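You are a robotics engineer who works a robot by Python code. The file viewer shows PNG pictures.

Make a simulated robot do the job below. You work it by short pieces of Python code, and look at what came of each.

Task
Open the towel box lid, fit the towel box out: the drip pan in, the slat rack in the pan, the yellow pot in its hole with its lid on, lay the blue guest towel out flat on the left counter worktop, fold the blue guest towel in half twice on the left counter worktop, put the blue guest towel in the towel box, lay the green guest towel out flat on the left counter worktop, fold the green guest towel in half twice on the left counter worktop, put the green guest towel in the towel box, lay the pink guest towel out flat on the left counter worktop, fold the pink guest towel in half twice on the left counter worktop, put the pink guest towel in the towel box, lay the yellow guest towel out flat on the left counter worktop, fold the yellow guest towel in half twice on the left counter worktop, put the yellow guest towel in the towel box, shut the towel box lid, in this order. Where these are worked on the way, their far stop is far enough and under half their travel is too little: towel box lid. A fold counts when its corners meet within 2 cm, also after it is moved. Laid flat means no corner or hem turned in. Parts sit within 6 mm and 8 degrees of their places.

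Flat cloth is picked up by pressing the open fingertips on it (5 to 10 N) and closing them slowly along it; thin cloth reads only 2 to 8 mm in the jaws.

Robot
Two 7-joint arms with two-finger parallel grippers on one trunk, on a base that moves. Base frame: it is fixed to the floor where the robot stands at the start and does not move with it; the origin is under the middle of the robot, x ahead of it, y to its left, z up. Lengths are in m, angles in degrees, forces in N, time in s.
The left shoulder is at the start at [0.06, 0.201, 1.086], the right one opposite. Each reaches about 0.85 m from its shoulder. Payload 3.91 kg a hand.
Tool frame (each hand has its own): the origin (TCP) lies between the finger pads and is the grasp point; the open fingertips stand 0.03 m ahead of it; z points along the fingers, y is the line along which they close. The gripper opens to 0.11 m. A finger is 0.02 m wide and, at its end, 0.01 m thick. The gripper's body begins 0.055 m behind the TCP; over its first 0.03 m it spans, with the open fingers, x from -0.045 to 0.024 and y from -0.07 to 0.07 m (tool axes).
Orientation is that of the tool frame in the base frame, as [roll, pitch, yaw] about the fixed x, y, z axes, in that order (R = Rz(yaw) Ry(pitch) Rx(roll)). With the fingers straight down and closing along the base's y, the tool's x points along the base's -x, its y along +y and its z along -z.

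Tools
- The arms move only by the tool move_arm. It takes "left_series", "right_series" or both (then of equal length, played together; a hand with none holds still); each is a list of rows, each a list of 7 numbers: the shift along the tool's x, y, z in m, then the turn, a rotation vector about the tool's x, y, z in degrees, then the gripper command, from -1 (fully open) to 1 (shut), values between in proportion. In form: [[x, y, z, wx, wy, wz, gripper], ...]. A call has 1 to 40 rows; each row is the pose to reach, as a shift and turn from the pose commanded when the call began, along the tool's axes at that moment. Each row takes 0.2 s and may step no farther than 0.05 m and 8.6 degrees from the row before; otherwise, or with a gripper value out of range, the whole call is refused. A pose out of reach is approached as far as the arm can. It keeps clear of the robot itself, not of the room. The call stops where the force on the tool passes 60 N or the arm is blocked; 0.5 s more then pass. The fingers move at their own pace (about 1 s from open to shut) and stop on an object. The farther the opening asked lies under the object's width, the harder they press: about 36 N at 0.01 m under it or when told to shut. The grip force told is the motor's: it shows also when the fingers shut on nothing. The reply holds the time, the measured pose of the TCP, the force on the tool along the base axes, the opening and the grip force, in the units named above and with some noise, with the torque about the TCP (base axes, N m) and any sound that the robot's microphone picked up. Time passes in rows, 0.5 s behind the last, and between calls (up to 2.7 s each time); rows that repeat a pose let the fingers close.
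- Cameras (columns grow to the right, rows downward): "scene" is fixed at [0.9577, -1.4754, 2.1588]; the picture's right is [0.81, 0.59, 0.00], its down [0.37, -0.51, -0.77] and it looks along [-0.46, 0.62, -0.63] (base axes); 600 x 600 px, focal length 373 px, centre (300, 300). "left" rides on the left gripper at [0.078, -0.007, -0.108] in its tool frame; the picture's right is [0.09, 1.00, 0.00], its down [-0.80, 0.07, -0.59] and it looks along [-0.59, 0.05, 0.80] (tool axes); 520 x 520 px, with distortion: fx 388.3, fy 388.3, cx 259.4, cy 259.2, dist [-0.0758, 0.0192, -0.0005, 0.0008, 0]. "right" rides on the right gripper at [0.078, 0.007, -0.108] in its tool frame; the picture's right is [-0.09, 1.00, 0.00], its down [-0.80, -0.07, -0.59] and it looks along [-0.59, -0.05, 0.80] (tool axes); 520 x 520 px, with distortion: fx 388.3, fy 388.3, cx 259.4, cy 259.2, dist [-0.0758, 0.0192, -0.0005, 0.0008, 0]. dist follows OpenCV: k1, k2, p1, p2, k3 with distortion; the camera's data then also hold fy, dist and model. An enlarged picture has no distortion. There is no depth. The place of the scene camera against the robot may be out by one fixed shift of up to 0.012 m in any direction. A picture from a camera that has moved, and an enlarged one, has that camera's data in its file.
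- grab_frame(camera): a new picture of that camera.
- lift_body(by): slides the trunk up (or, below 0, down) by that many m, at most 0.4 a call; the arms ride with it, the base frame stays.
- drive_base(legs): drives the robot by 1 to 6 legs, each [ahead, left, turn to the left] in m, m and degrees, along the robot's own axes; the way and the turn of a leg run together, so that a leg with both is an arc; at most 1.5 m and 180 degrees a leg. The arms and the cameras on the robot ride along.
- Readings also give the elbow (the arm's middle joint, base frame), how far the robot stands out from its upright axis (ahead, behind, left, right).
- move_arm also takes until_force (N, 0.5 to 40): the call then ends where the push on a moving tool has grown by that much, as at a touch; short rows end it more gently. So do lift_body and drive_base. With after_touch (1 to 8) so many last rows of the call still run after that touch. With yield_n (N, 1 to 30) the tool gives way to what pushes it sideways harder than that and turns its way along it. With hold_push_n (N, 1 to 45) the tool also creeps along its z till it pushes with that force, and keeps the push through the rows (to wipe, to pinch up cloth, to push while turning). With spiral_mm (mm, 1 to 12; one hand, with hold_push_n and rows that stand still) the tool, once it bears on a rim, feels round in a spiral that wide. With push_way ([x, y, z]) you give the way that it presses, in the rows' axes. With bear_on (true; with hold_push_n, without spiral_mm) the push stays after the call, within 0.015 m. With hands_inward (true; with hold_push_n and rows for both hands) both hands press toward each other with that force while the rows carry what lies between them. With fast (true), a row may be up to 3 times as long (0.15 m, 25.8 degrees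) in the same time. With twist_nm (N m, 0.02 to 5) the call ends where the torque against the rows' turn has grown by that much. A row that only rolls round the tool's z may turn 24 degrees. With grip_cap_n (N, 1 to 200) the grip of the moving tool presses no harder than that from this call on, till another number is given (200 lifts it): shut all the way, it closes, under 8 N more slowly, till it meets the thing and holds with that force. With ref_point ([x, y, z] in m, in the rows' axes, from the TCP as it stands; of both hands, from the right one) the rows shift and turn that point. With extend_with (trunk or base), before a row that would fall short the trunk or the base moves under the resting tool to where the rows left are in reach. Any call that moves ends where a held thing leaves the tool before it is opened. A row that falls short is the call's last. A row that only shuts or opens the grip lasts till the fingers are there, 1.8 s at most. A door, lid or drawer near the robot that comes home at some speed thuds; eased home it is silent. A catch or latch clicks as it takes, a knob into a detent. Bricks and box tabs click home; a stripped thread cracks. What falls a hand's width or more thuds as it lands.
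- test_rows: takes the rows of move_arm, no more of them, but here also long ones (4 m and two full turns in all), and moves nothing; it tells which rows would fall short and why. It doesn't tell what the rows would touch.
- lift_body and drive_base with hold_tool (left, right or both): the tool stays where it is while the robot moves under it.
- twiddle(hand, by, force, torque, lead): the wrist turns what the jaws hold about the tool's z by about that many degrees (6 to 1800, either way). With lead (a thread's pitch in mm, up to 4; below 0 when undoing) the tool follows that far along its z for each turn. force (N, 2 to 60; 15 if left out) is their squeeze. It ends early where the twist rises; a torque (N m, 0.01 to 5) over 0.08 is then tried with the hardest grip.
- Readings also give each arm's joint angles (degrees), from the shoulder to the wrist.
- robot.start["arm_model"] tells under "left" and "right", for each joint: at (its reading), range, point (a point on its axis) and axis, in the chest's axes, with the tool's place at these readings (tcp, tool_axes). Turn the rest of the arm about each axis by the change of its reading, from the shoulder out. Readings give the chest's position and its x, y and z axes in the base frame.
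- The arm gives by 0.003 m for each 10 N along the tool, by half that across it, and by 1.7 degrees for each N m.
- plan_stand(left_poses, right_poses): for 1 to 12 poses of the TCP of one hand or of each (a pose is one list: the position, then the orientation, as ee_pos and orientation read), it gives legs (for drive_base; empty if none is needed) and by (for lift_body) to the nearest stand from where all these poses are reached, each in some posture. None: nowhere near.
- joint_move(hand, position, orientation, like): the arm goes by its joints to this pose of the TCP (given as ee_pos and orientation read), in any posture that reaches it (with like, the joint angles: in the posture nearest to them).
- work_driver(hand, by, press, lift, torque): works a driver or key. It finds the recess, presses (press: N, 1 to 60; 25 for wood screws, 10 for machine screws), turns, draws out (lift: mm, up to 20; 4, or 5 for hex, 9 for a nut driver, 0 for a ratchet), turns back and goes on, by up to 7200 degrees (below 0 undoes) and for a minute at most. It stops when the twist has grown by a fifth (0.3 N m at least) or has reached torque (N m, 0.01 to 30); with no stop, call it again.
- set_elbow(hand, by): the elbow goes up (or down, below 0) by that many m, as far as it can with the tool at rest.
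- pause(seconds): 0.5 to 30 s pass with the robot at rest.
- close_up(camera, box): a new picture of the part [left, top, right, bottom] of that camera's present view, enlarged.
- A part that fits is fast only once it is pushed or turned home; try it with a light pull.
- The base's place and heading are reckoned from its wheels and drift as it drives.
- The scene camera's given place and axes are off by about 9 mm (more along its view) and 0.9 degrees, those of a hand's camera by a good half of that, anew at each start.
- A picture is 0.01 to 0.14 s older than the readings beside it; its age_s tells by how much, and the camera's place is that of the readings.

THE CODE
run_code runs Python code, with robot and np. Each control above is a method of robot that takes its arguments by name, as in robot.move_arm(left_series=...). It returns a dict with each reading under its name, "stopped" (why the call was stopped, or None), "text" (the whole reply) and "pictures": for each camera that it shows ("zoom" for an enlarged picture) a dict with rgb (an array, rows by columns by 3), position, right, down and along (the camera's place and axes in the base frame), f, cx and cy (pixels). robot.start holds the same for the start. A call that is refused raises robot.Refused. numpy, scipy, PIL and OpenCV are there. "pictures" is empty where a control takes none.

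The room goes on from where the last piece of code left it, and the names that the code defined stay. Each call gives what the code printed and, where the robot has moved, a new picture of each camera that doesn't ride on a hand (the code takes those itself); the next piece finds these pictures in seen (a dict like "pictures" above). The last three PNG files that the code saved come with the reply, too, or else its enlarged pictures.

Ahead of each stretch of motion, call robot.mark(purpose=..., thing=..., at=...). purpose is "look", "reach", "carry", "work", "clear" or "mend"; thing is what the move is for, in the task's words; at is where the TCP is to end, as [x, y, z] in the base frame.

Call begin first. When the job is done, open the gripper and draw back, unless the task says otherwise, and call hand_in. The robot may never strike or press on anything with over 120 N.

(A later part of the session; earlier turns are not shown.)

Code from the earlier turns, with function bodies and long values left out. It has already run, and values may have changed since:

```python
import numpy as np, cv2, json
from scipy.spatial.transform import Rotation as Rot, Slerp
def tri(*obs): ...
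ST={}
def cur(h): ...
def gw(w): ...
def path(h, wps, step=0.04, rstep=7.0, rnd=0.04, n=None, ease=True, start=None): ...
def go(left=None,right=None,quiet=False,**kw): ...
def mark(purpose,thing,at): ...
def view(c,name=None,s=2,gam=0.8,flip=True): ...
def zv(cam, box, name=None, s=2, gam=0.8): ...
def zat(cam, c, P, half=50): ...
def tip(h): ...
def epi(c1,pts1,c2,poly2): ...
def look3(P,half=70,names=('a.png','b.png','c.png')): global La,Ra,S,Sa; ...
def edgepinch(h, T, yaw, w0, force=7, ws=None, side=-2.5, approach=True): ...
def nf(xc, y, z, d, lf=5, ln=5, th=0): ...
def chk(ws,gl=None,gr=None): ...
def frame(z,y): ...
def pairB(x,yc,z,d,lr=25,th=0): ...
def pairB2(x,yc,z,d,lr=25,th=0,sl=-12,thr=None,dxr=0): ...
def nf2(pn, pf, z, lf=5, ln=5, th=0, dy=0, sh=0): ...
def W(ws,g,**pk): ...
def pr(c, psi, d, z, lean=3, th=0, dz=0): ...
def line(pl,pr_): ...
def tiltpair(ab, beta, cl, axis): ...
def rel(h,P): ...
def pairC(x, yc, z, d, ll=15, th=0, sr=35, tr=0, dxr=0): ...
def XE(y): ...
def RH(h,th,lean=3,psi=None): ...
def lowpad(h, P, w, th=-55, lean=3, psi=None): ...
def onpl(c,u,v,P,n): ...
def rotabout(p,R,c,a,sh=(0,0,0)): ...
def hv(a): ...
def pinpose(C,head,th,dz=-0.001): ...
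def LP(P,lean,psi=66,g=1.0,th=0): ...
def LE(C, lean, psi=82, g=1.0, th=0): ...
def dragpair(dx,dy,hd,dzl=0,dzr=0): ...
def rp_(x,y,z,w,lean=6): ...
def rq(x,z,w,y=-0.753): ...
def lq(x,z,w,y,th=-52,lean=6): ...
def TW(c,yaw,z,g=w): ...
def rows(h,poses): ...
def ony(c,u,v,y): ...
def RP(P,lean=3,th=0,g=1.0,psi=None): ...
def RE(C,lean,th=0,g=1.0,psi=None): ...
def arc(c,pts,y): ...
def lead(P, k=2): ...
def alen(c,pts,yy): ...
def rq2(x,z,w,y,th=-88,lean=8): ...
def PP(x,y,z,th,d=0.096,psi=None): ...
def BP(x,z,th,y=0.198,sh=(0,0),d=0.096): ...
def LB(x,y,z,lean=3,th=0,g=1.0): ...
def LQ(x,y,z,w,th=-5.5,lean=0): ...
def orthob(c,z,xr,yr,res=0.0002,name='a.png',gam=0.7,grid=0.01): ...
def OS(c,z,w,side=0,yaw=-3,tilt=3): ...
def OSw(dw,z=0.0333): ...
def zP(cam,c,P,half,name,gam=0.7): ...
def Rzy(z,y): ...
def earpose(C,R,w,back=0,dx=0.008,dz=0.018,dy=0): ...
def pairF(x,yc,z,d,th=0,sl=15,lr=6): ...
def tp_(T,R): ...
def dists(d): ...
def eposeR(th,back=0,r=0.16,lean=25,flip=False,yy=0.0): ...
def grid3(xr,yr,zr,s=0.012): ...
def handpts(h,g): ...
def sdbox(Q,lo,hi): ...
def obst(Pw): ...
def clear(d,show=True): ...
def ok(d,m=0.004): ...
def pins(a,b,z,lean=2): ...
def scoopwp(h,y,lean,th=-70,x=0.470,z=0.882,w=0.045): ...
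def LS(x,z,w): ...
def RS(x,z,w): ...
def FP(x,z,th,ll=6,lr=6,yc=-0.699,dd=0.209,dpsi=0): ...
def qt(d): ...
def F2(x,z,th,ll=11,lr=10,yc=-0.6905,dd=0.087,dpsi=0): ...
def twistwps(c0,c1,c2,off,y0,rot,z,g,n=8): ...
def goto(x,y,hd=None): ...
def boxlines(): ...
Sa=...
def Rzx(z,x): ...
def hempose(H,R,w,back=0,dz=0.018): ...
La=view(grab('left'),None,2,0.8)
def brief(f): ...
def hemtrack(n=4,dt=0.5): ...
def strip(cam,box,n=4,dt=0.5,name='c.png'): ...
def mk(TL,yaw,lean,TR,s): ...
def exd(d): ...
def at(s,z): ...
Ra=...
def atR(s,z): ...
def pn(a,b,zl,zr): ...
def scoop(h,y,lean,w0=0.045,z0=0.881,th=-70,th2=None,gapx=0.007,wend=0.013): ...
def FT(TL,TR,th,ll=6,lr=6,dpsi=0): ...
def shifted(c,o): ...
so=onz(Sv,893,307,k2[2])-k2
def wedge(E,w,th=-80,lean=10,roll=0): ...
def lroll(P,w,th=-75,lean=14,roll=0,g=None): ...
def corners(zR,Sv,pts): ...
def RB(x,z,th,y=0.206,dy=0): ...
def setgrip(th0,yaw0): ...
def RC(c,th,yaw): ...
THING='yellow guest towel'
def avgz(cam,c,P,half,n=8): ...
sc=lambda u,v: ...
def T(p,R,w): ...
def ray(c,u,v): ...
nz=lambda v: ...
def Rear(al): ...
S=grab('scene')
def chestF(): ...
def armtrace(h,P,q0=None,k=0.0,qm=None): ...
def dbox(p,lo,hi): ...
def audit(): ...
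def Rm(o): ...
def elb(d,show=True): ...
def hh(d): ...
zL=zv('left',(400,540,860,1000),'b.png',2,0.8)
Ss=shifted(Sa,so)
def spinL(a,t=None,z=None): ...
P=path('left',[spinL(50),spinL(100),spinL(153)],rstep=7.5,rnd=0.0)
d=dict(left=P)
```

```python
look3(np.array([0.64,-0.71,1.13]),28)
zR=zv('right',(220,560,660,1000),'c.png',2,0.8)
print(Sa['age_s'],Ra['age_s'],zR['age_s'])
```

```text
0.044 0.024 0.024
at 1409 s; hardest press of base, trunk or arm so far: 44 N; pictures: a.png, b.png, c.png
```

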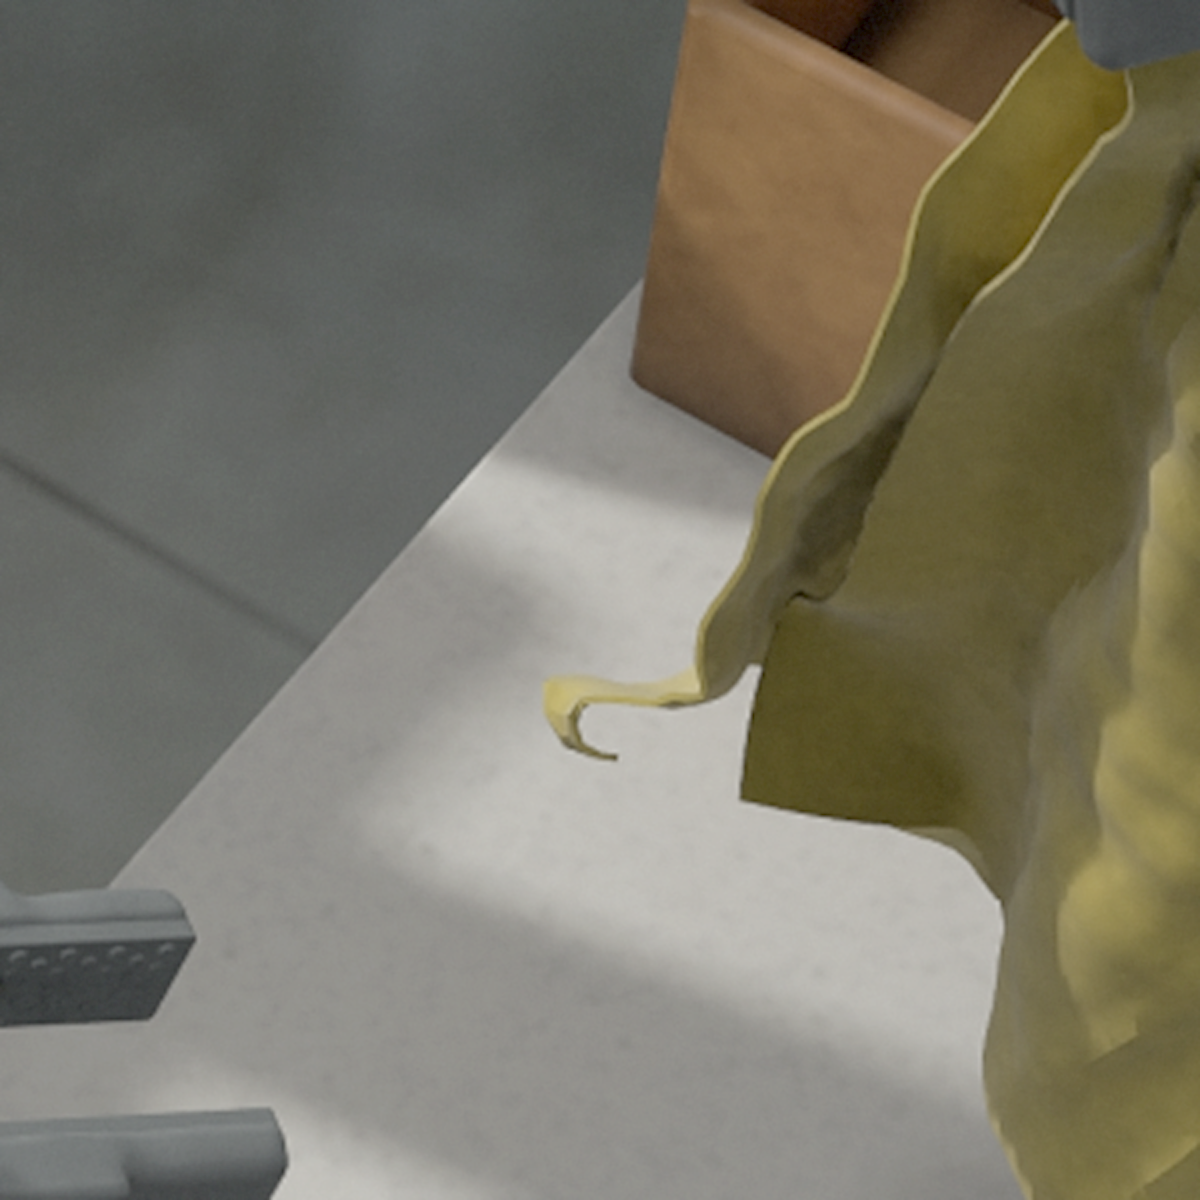

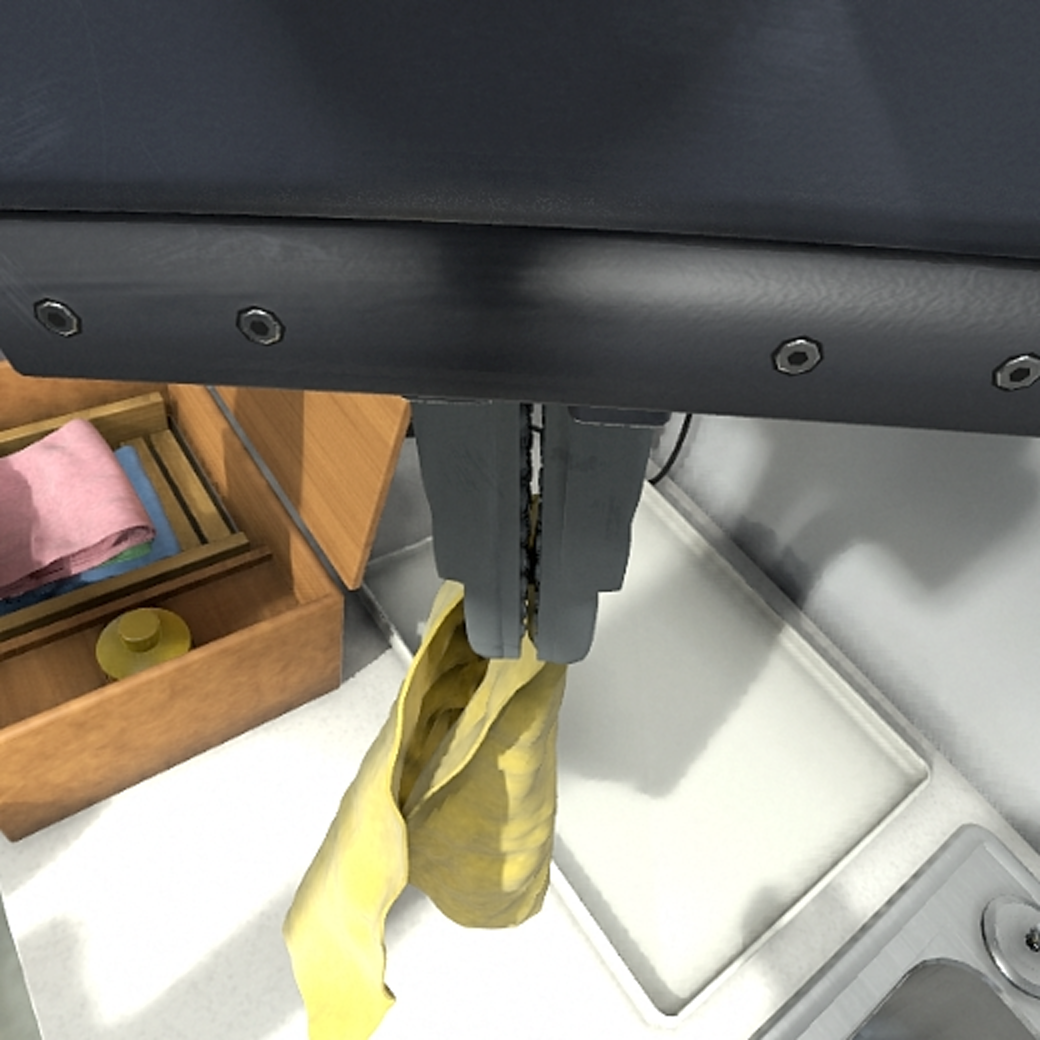

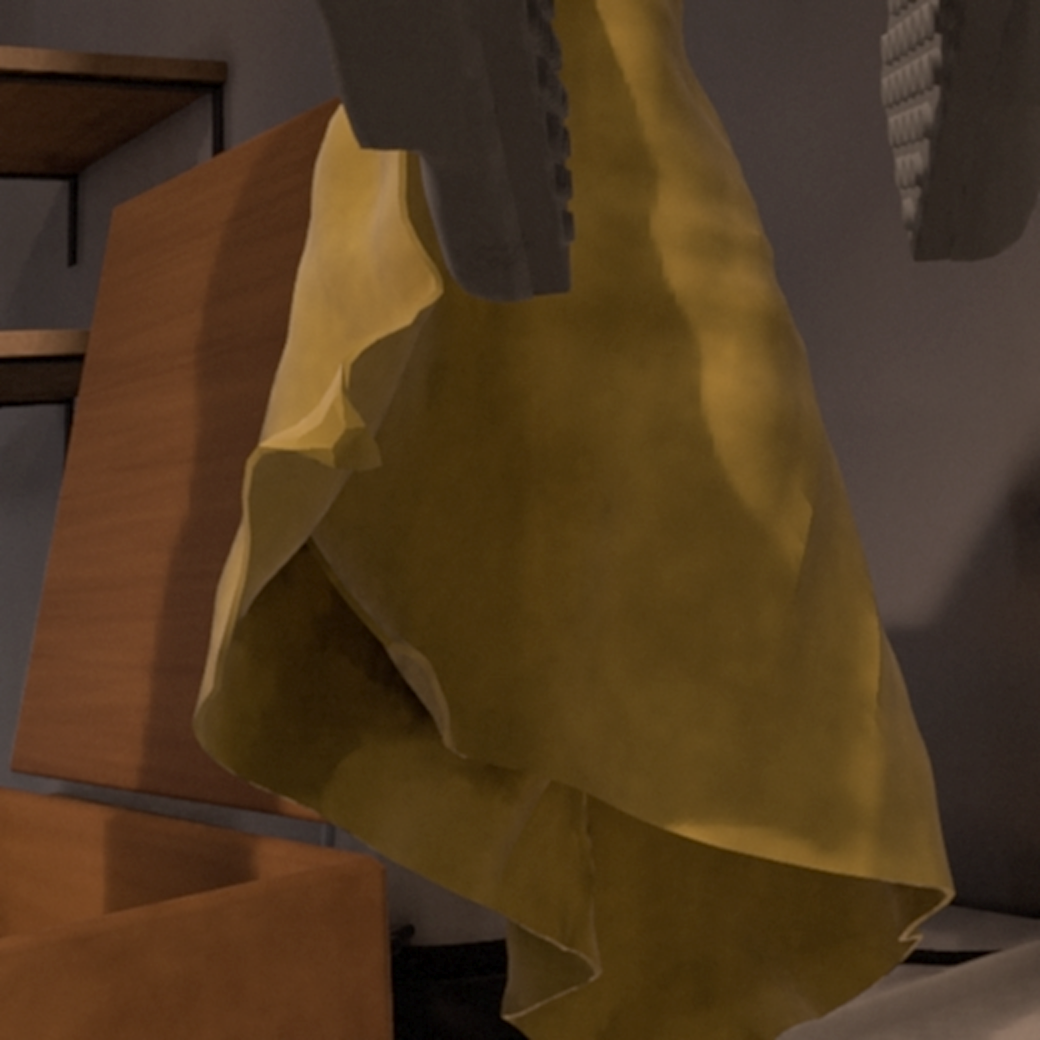

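```python
Ss=shifted(Sa,so)
poly=[(405,100),(405,150),(402,215),(440,285),(420,318),(350,362),(343,395),(365,425),(380,465)]
rr=epi(Ss,[(848,403),(795,435),(760,500),(742,570),(702,625),(700,695),(650,703),(590,702),(565,735),(617,758)],zR,poly)
print('tip',tri((Ss,617,758),(zR,380,465)))
print('hookL',tri((Ss,545,685),(zR,260,450)),tri((Ss,545,685),(zR,335,395)))
print('kink',tri((Ss,700,695),(zR,440,285)),tri((Ss,702,625),(zR,440,285)))
print('B',tri((Ss,741,799),(zR,463,756)))
for u in ((245,490),(245,610),(197,725)):
    for s in ((590,680),(640,687),(695,668),(750,665)):
        P,res=tri((zR,*u),(Ss,*s))
        if res[0]<0.003: print(u,s,np.round(P,3),res)
zR2=zv('right',(290,660,450,820),'c.png',2,0.8)
```

```text
(848, 403) [405. 100.] [ 0.6606 -0.6875  1.1669] [0.0052, 0.0052]
(795, 435) [405. 100.] [ 0.656  -0.6959  1.1646] [0.0049, 0.0049]
(760, 500) [405. 100.] [ 0.6537 -0.7051  1.1608] [0.0017, 0.0017]
(742, 570) [404. 168.] [ 0.6529 -0.7084  1.1488] [0.0, 0.0]
(702, 625) [409. 227.] [ 0.6501 -0.714   1.1389] [0.0001, 0.0001]
(700, 695) [371. 442.] [ 0.6481 -0.7048  1.1099] [0.0, 0.0]
(650, 703) [440. 285.] [ 0.6481 -0.7249  1.1291] [0.0, 0.0]
(590, 702) [424. 256.] [ 0.6413 -0.7323  1.1318] [0.0, 0.0]
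(565, 735) [437. 280.] [ 0.6402 -0.7373  1.1279] [0.0, 0.0]
(617, 758) [380. 465.] [ 0.6416 -0.7198  1.1057] [0.0008, 0.0008]
tip (array([ 0.6416, -0.7198,  1.1057]), [0.0008, 0.0008])
hookL (array([ 0.6261, -0.7165,  1.1087]), [0.0008, 0.0008]) (array([ 0.6307, -0.7235,  1.1159]), [0.0018, 0.0018])
kink (array([ 0.653 , -0.7185,  1.1296]), [0.0009, 0.0009]) (array([ 0.6519, -0.7124,  1.1327]), [0.0039, 0.0039])
B (array([ 0.6585, -0.6968,  1.0705]), [0.0074, 0.0074])
(245, 490) (590, 680) [ 0.629 -0.707  1.104] [0.0016, 0.0016]
(245, 610) (590, 680) [ 0.629 -0.7    1.091] [0.0022, 0.0022]
(245, 610) (640, 687) [ 0.634 -0.694  1.089] [0.0001, 0.0001]
(245, 610) (695, 668) [ 0.638 -0.685  1.089] [0.0003, 0.0003]
(245, 610) (750, 665) [ 0.644 -0.677  1.088] [0.0018, 0.0018]
(197, 725) (640, 687) [ 0.63  -0.685  1.075] [0.0009, 0.0009]
(197, 725) (695, 668) [ 0.635 -0.675  1.074] [0.0006, 0.0006]
(197, 725) (750, 665) [ 0.64  -0.666  1.073] [0.001, 0.001]
at 1409 s; hardest press of base, trunk or arm so far: 44 N; pictures: c.png
```

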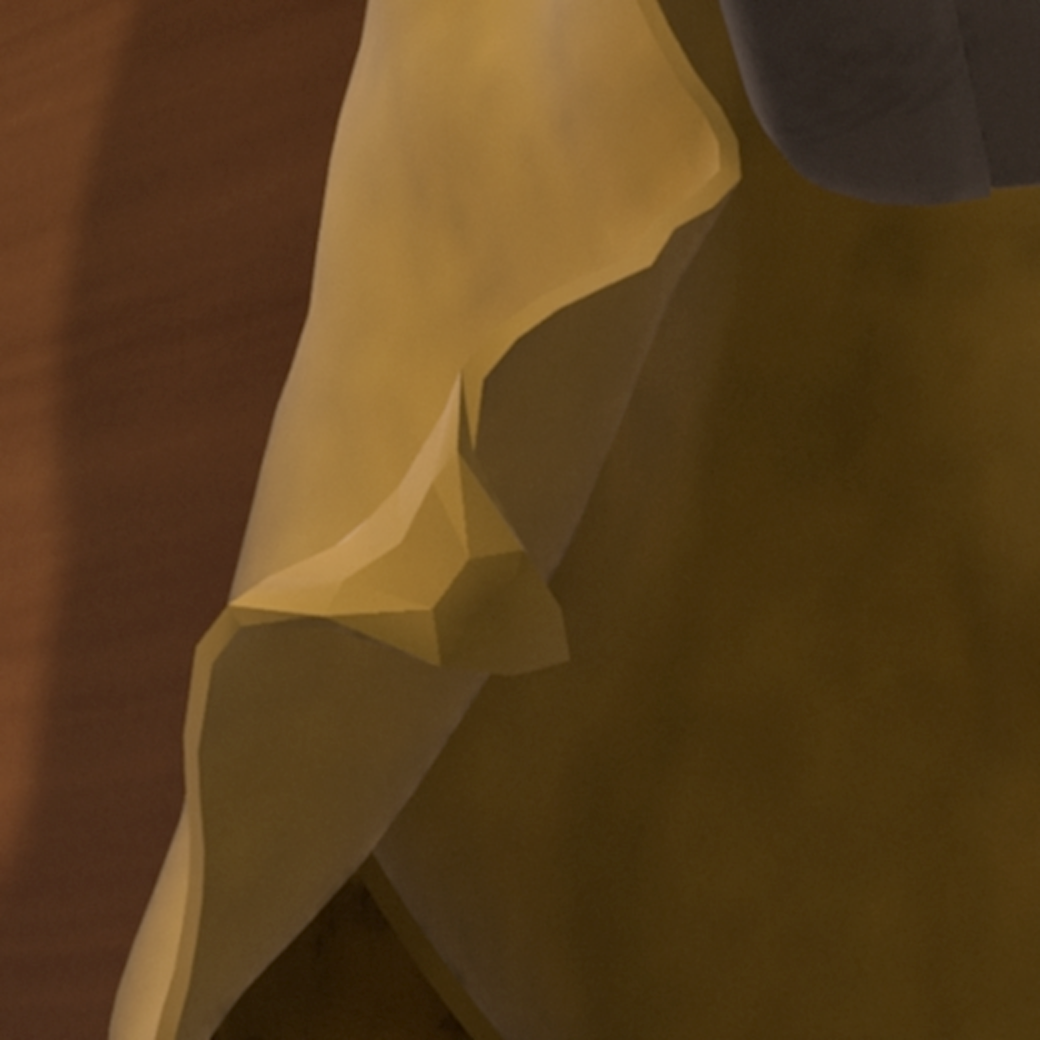

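```python
RHm=Rzx(nz([0.12,0.91,-0.38]),np.array([-0.12,-0.37,-0.92]))
Hm=np.array([0.653,-0.708,1.150])
P=path('right',[hempose(Hm,RHm,0.03,back=0.045)],step=0.02,rstep=6)
d=dict(right=P); print(len(P)); mark('reach',THING,hempose(Hm,RHm,0.03)[0])
if ok(d) and elb(d) and hh(d):
    r=go(**d); look3(np.array([0.64,-0.72,1.14]),28)
```

```text
7
clearance mm: all over 25
every row is in reach
right arm clear 241 mm (cab, row 6) q end [ -48.   16.  -51.  111.   65.   72. -114.] elbow [array([ 0.37, -1.1 ,  1.35]), array([ 0.36, -0.95,  1.42])]
hands apart 106 mm (row 6)
t=1411.8 stop=None
 r p=[0.6455, -0.7603, 1.1716] o=[169.9, 67.3, -108.5] F=[-0.3, 0.9, -1.0] M=[0.07, -0.03, -0.02] w=0.0292 gf=0.0 q=[-127.6, -22.3, -110.8, 111.9, 33.2, 47.1, -89.8]
  >> right joints allow a turn about the tool's z of: [260.0, -150.0] | hardest press of base, trunk or arm so far: 44 N | stops so far: 1
at 1412 s; hardest press of base, trunk or arm so far: 44 N; pictures: scene, a.png, b.png, c.png
```

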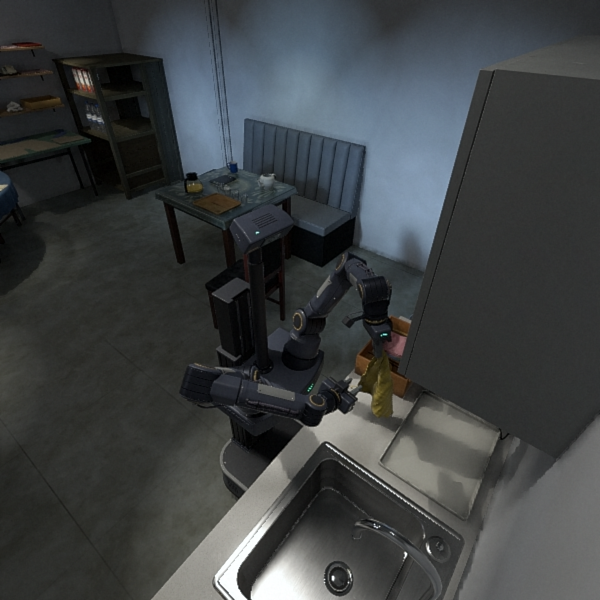

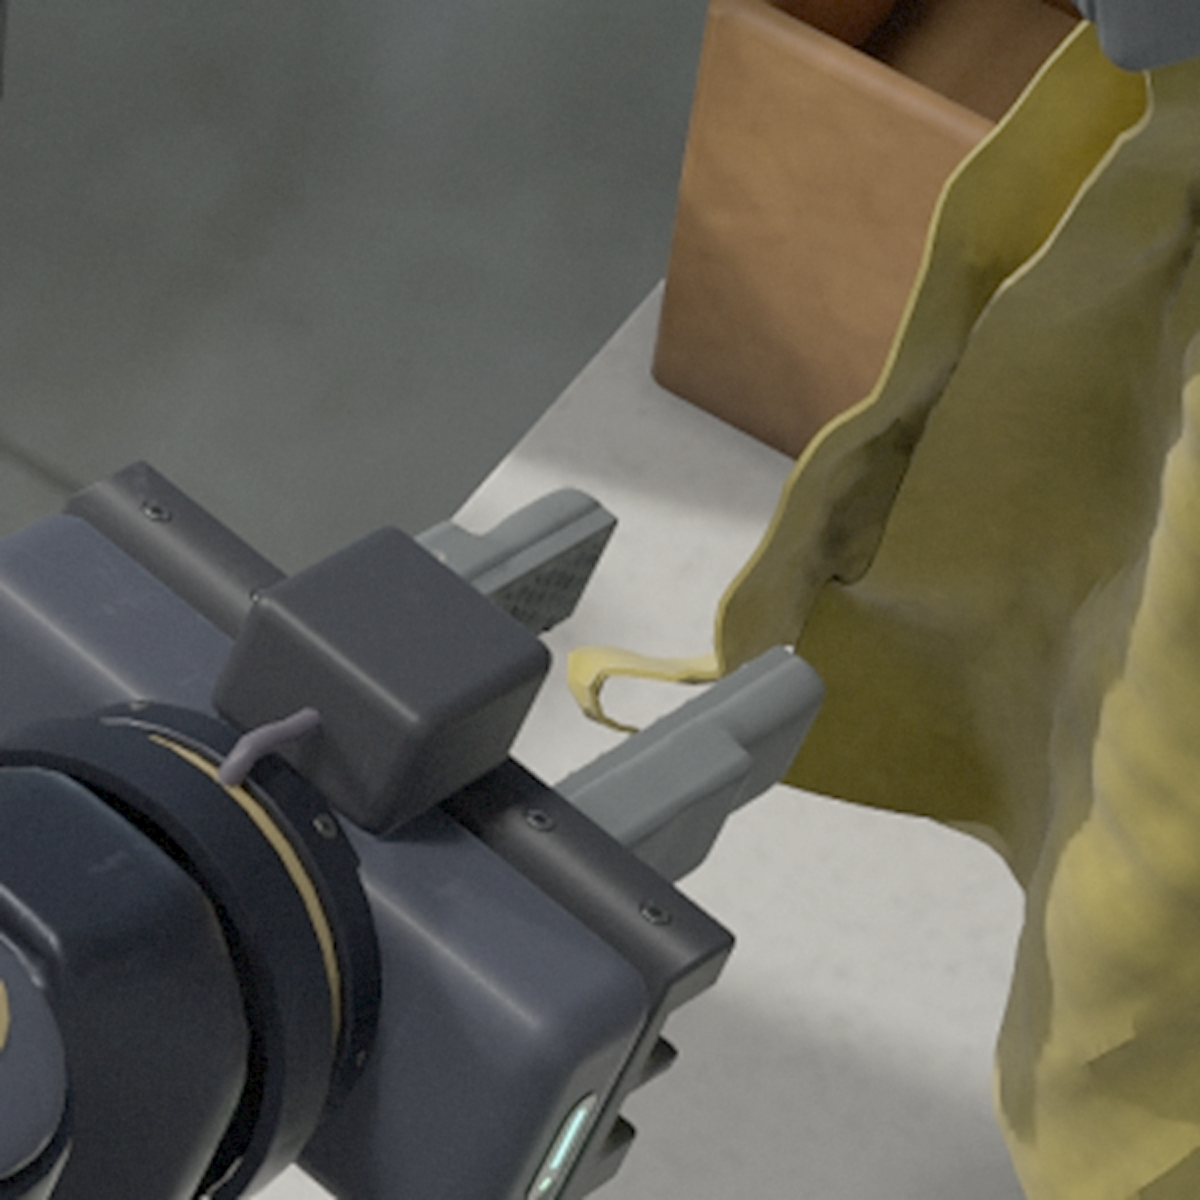

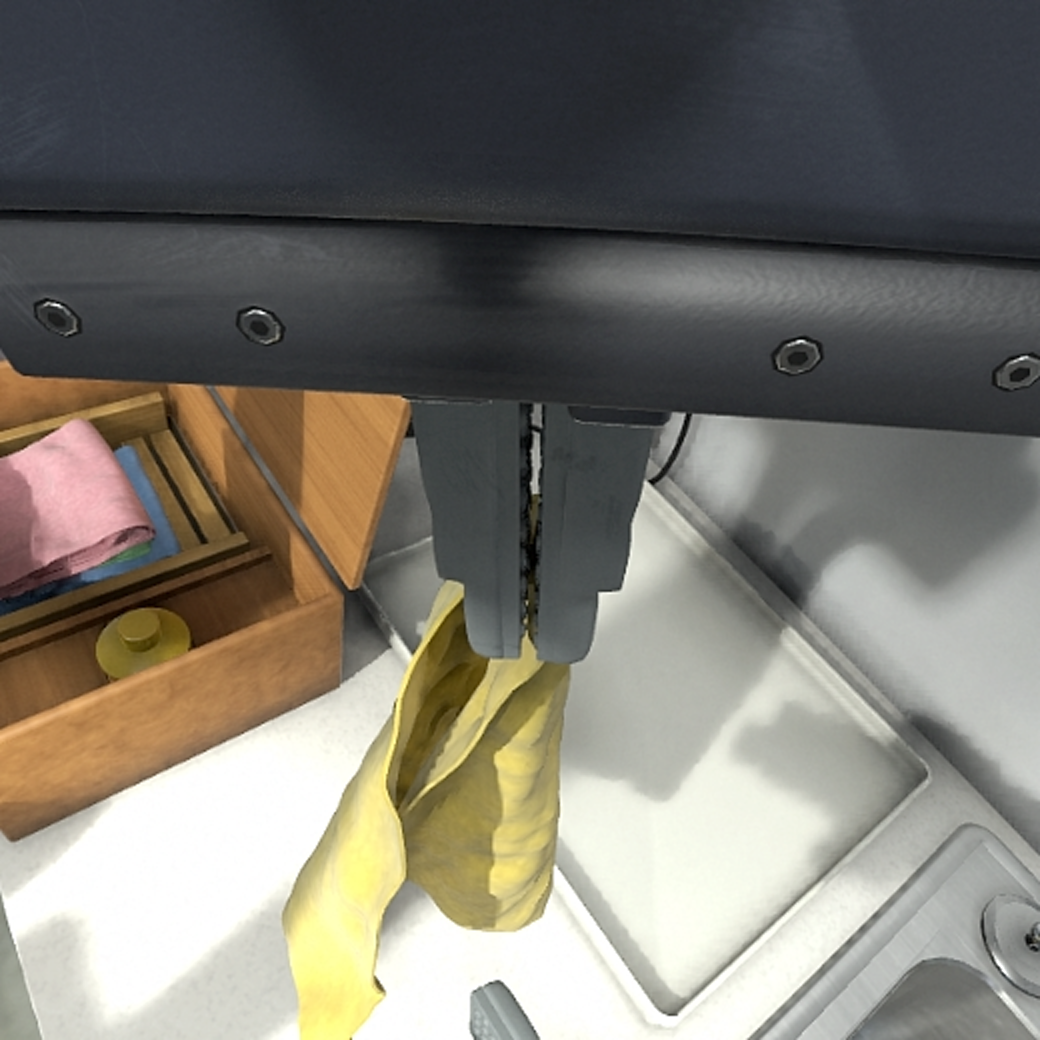

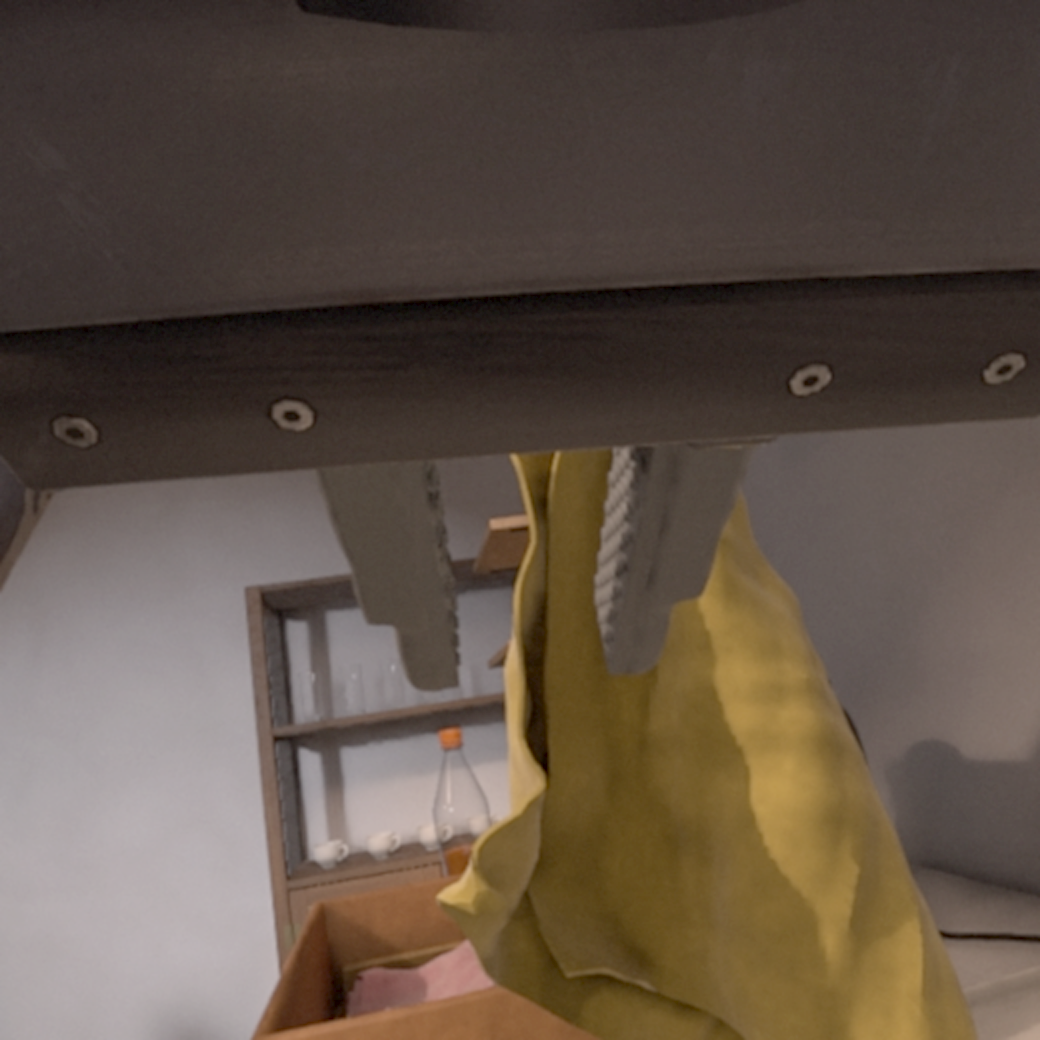

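```python
Ss=shifted(Sa,so)
zR=zv('right',(400,500,720,940),'c.png',2,0.8)
polyD=[(515,458),(534,520),(519,580),(515,620),(522,690),(521,735),(545,778),(530,803),(480,840),(470,868)]
polyB=[(553,455),(547,520),(545,620),(546,700),(547,765)]
import io,contextlib
def ep(c1,pts,c2,poly,h):
    with contextlib.redirect_stdout(io.StringIO()): Ps=epi(c1,pts,c2,poly)
    for s,P in zip(pts,Ps): print(s,np.round(P,4),rel(h,P))
    return Ps
HD=ep(Ss,[(910,300),(872,398),(815,437),(790,490),(765,545),(722,600),(717,665)],Ra,polyD,'right')
HB=ep(Ss,[(1000,290),(960,370),(915,440),(880,530),(860,575)],Ra,polyB,'right')
P,res=tri((La,383,993),(Ra,545,778)); print('kink LR',P,res,rel('right',P))
```

```text
(910, 300) [ 0.6628 -0.6937  1.2064] [-58.6  -4.1  19.9]
(872, 398) [ 0.6567 -0.6859  1.1712] [-28.2   0.7  39.8]
(815, 437) [ 0.6593 -0.7132  1.1904] [-36.3  -4.8   7.7]
(790, 490) [ 0.6527 -0.7028  1.1627] [-13.7   1.4  26.9]
(765, 545) [ 0.6514 -0.706   1.1514] [-2.   1.4 28.2]
(722, 600) [ 0.6486 -0.7126  1.1425] [ 9.1  2.6 25.2]
(717, 665) [ 0.651  -0.7163  1.1319] [19.9 -1.2 26.1]
(1000, 290) [ 0.6728 -0.6835  1.206 ] [-63.2 -12.4  30.7]
(960, 370) [ 0.6681 -0.6808  1.1811] [-40.6  -9.   42. ]
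(915, 440) [ 0.6644 -0.6846  1.1654] [-24.3  -7.   44. ]
(880, 530) [ 0.6608 -0.6827  1.1386] [ 0.2 -5.  55.6]
(860, 575) [ 0.6596 -0.6862  1.1311] [ 8.6 -4.9 55. ]
kink LR [ 0.6512 -0.7142  1.1306] [0.0007, 0.0007] [20.3 -1.  28.5]
at 1412 s; hardest press of base, trunk or arm so far: 44 N; pictures: c.png
```

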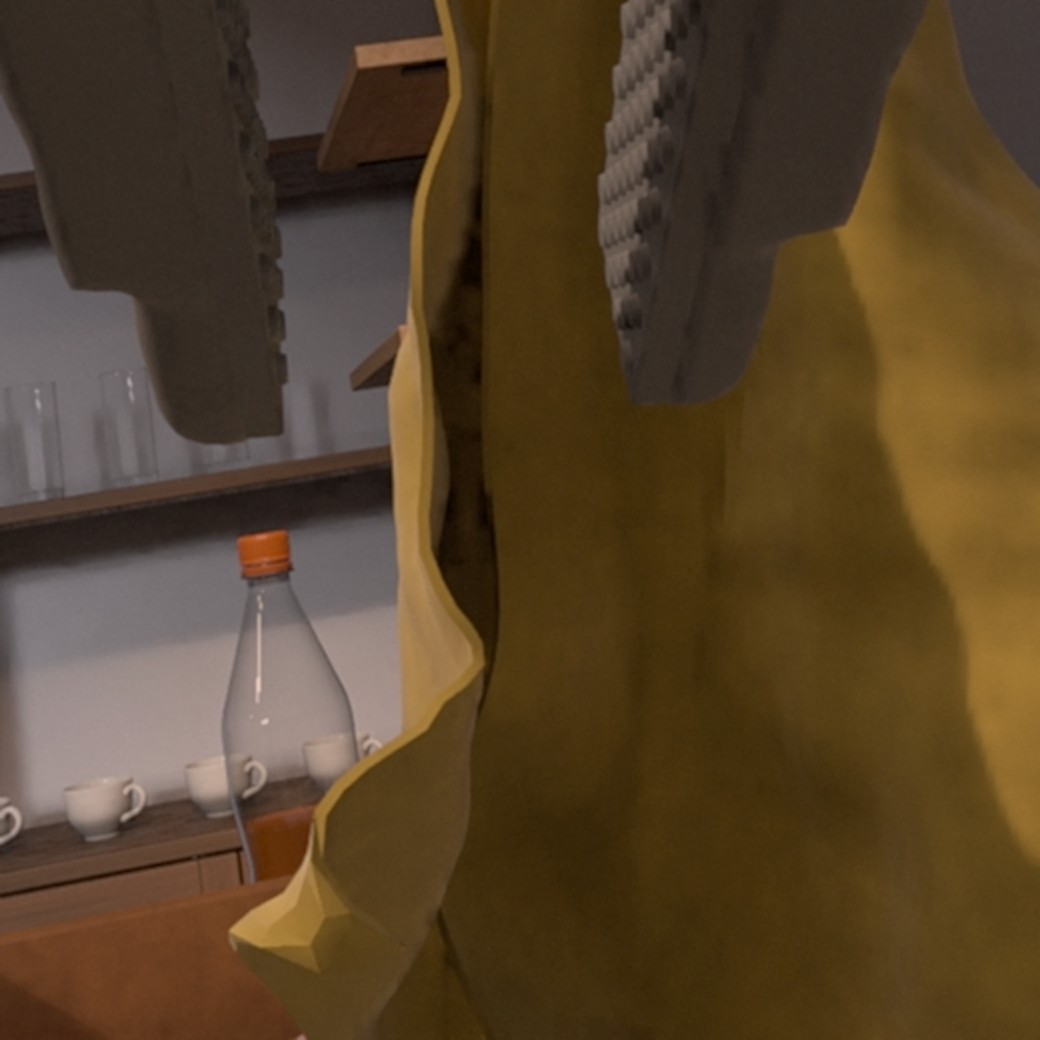

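```python
p0,R0=cur('right')
def RT(dx,dy,dz,w): return (p0+R0@np.array([dx,dy,dz]),R0,gw(w) if w else 1.0)
P=path('right',[RT(0.002,0.001,0.034,0.028),RT(0.004,0.001,0.045,0.02)],step=0.014,rnd=0.005)
P+=[RT(0.005,0.001,0.0455,0.012),RT(0.007,0.001,0.0455,0.012),RT(0.009,0.001,0.0455,0.005),RT(0.011,0.001,0.0455,0.005),RT(0.015,0.001,0.0455,0.005),RT(0.020,0.001,0.0455,0.005),RT(0.025,0.001,0.0455,0.005)]
d=dict(right=P)
if ok(d) and hh(d):
    r=go(**d); look3(np.array([0.65,-0.71,1.12]),28); zR=zv('right',(380,520,700,840),'c.png',2,0.8)
```

```text
clearance mm: all over 25
every row is in reach
hands apart 91 mm (row 4)
t=1414.9 stop=None
 r p=[0.6469, -0.728, 1.1314] o=[169.7, 67.3, -108.5] F=[0.0, 1.0, -0.7] M=[0.04, 0.0, 0.01] w=0.0043 gf=0.0 q=[-127.5, -53.1, -91.4, 115.6, -21.6, 34.0, -45.9]
  >> right joints allow a turn about the tool's z of: [240.0, -150.0] | hardest press of base, trunk or arm so far: 44 N | stops so far: 1
at 1415 s; hardest press of base, trunk or arm so far: 44 N; pictures: scene, a.png, b.png, c.png
```

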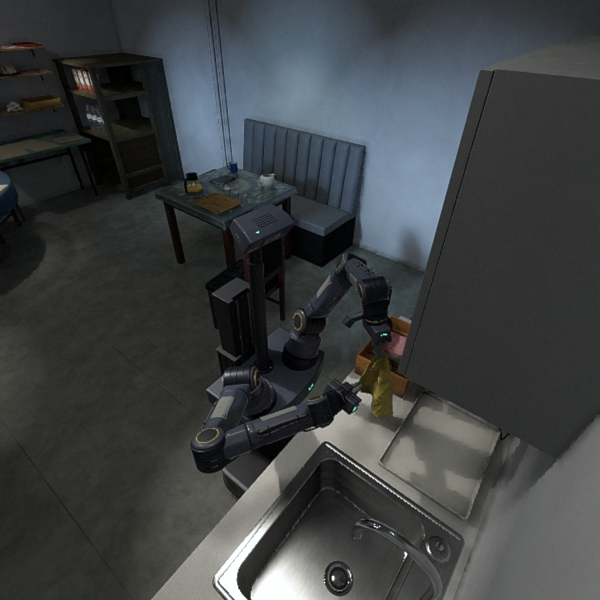

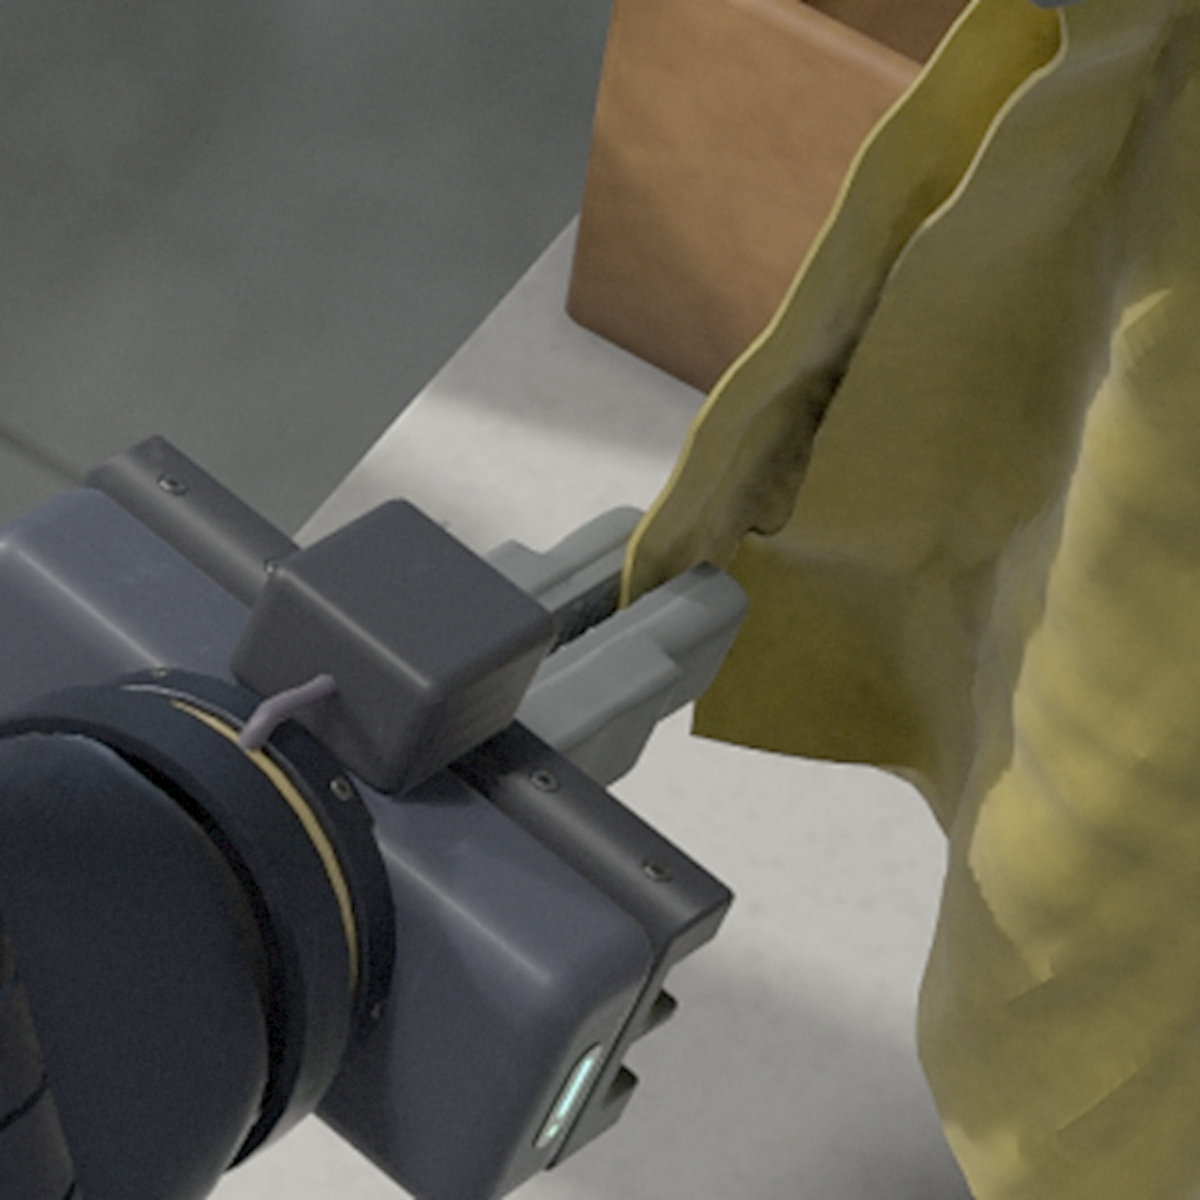

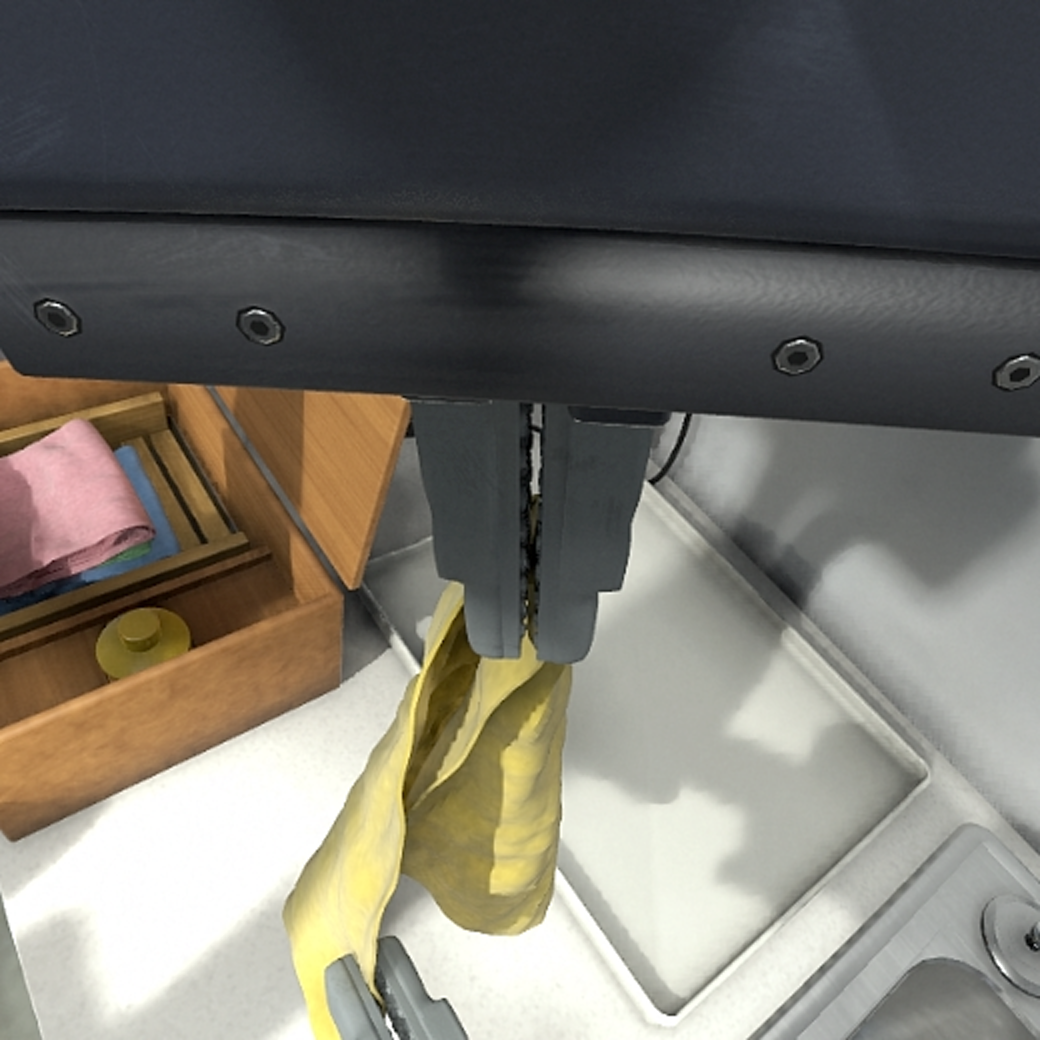

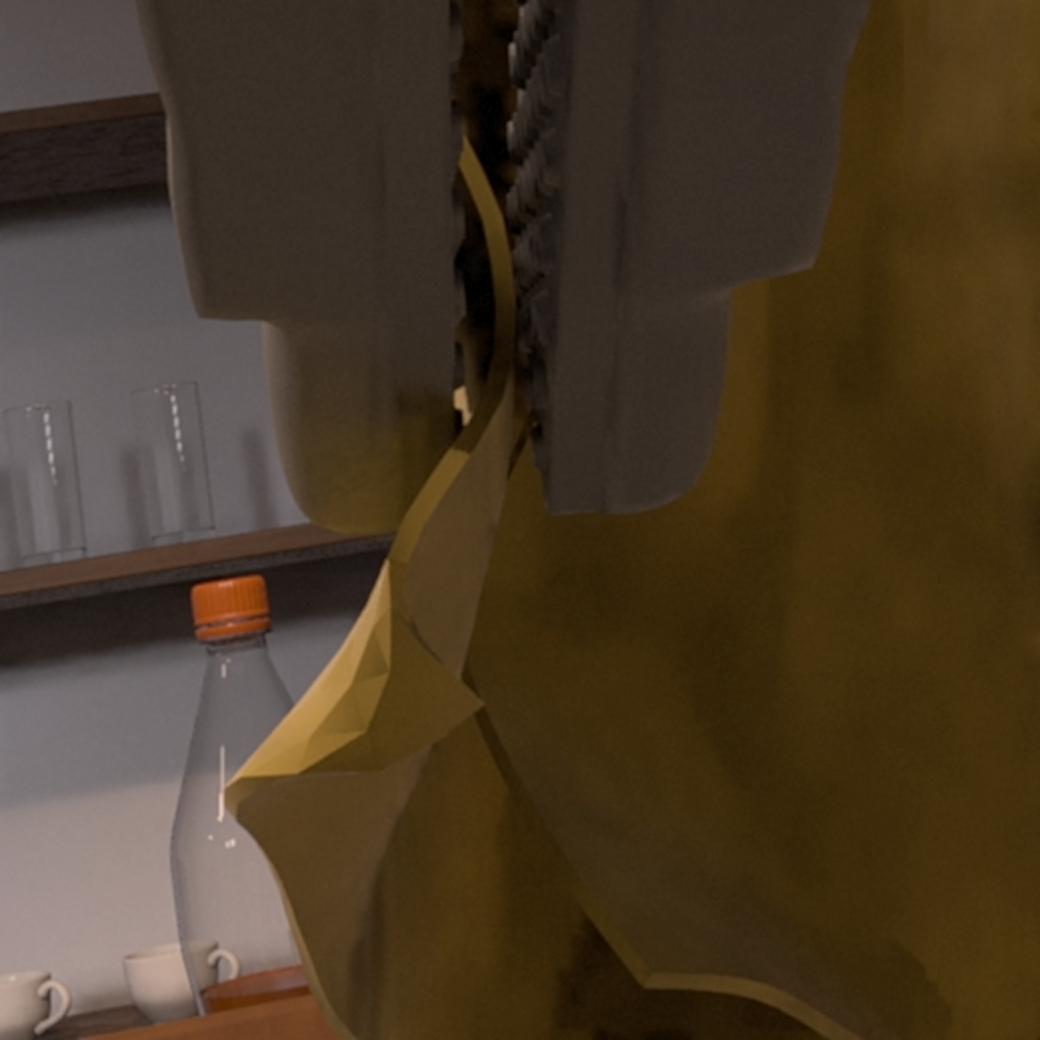

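```python
mark('work',THING,RT(0.042,0.001,0.046,0.005)[0])
P=[RT(x,0.001,z,0.005) for x,z in ((0.028,0.0457),(0.032,0.046),(0.036,0.046),(0.040,0.046),(0.042,0.046))]
r=go(right=P); print(ST['right_elbow']); look3(np.array([0.65,-0.71,1.12]),28); zR=zv('right',(380,520,700,840),'c.png',2,0.8)
```

```text
t=1416.3 stop=None
 r p=[0.6446, -0.7339, 1.1165] o=[169.7, 67.4, -108.6] F=[-0.3, 1.2, -0.6] M=[0.03, -0.02, -0.03] w=0.0043 gf=0.5 q=[-126.0, -54.5, -92.3, 117.1, -22.6, 33.5, -47.3]
  >> right joints allow a turn about the tool's z of: [250.0, -150.0] | hardest press of base, trunk or arm so far: 44 N | stops so far: 1
[0.448, -1.183, 1.195]
at 1416 s; hardest press of base, trunk or arm so far: 44 N; pictures: scene, a.png, b.png, c.png
```

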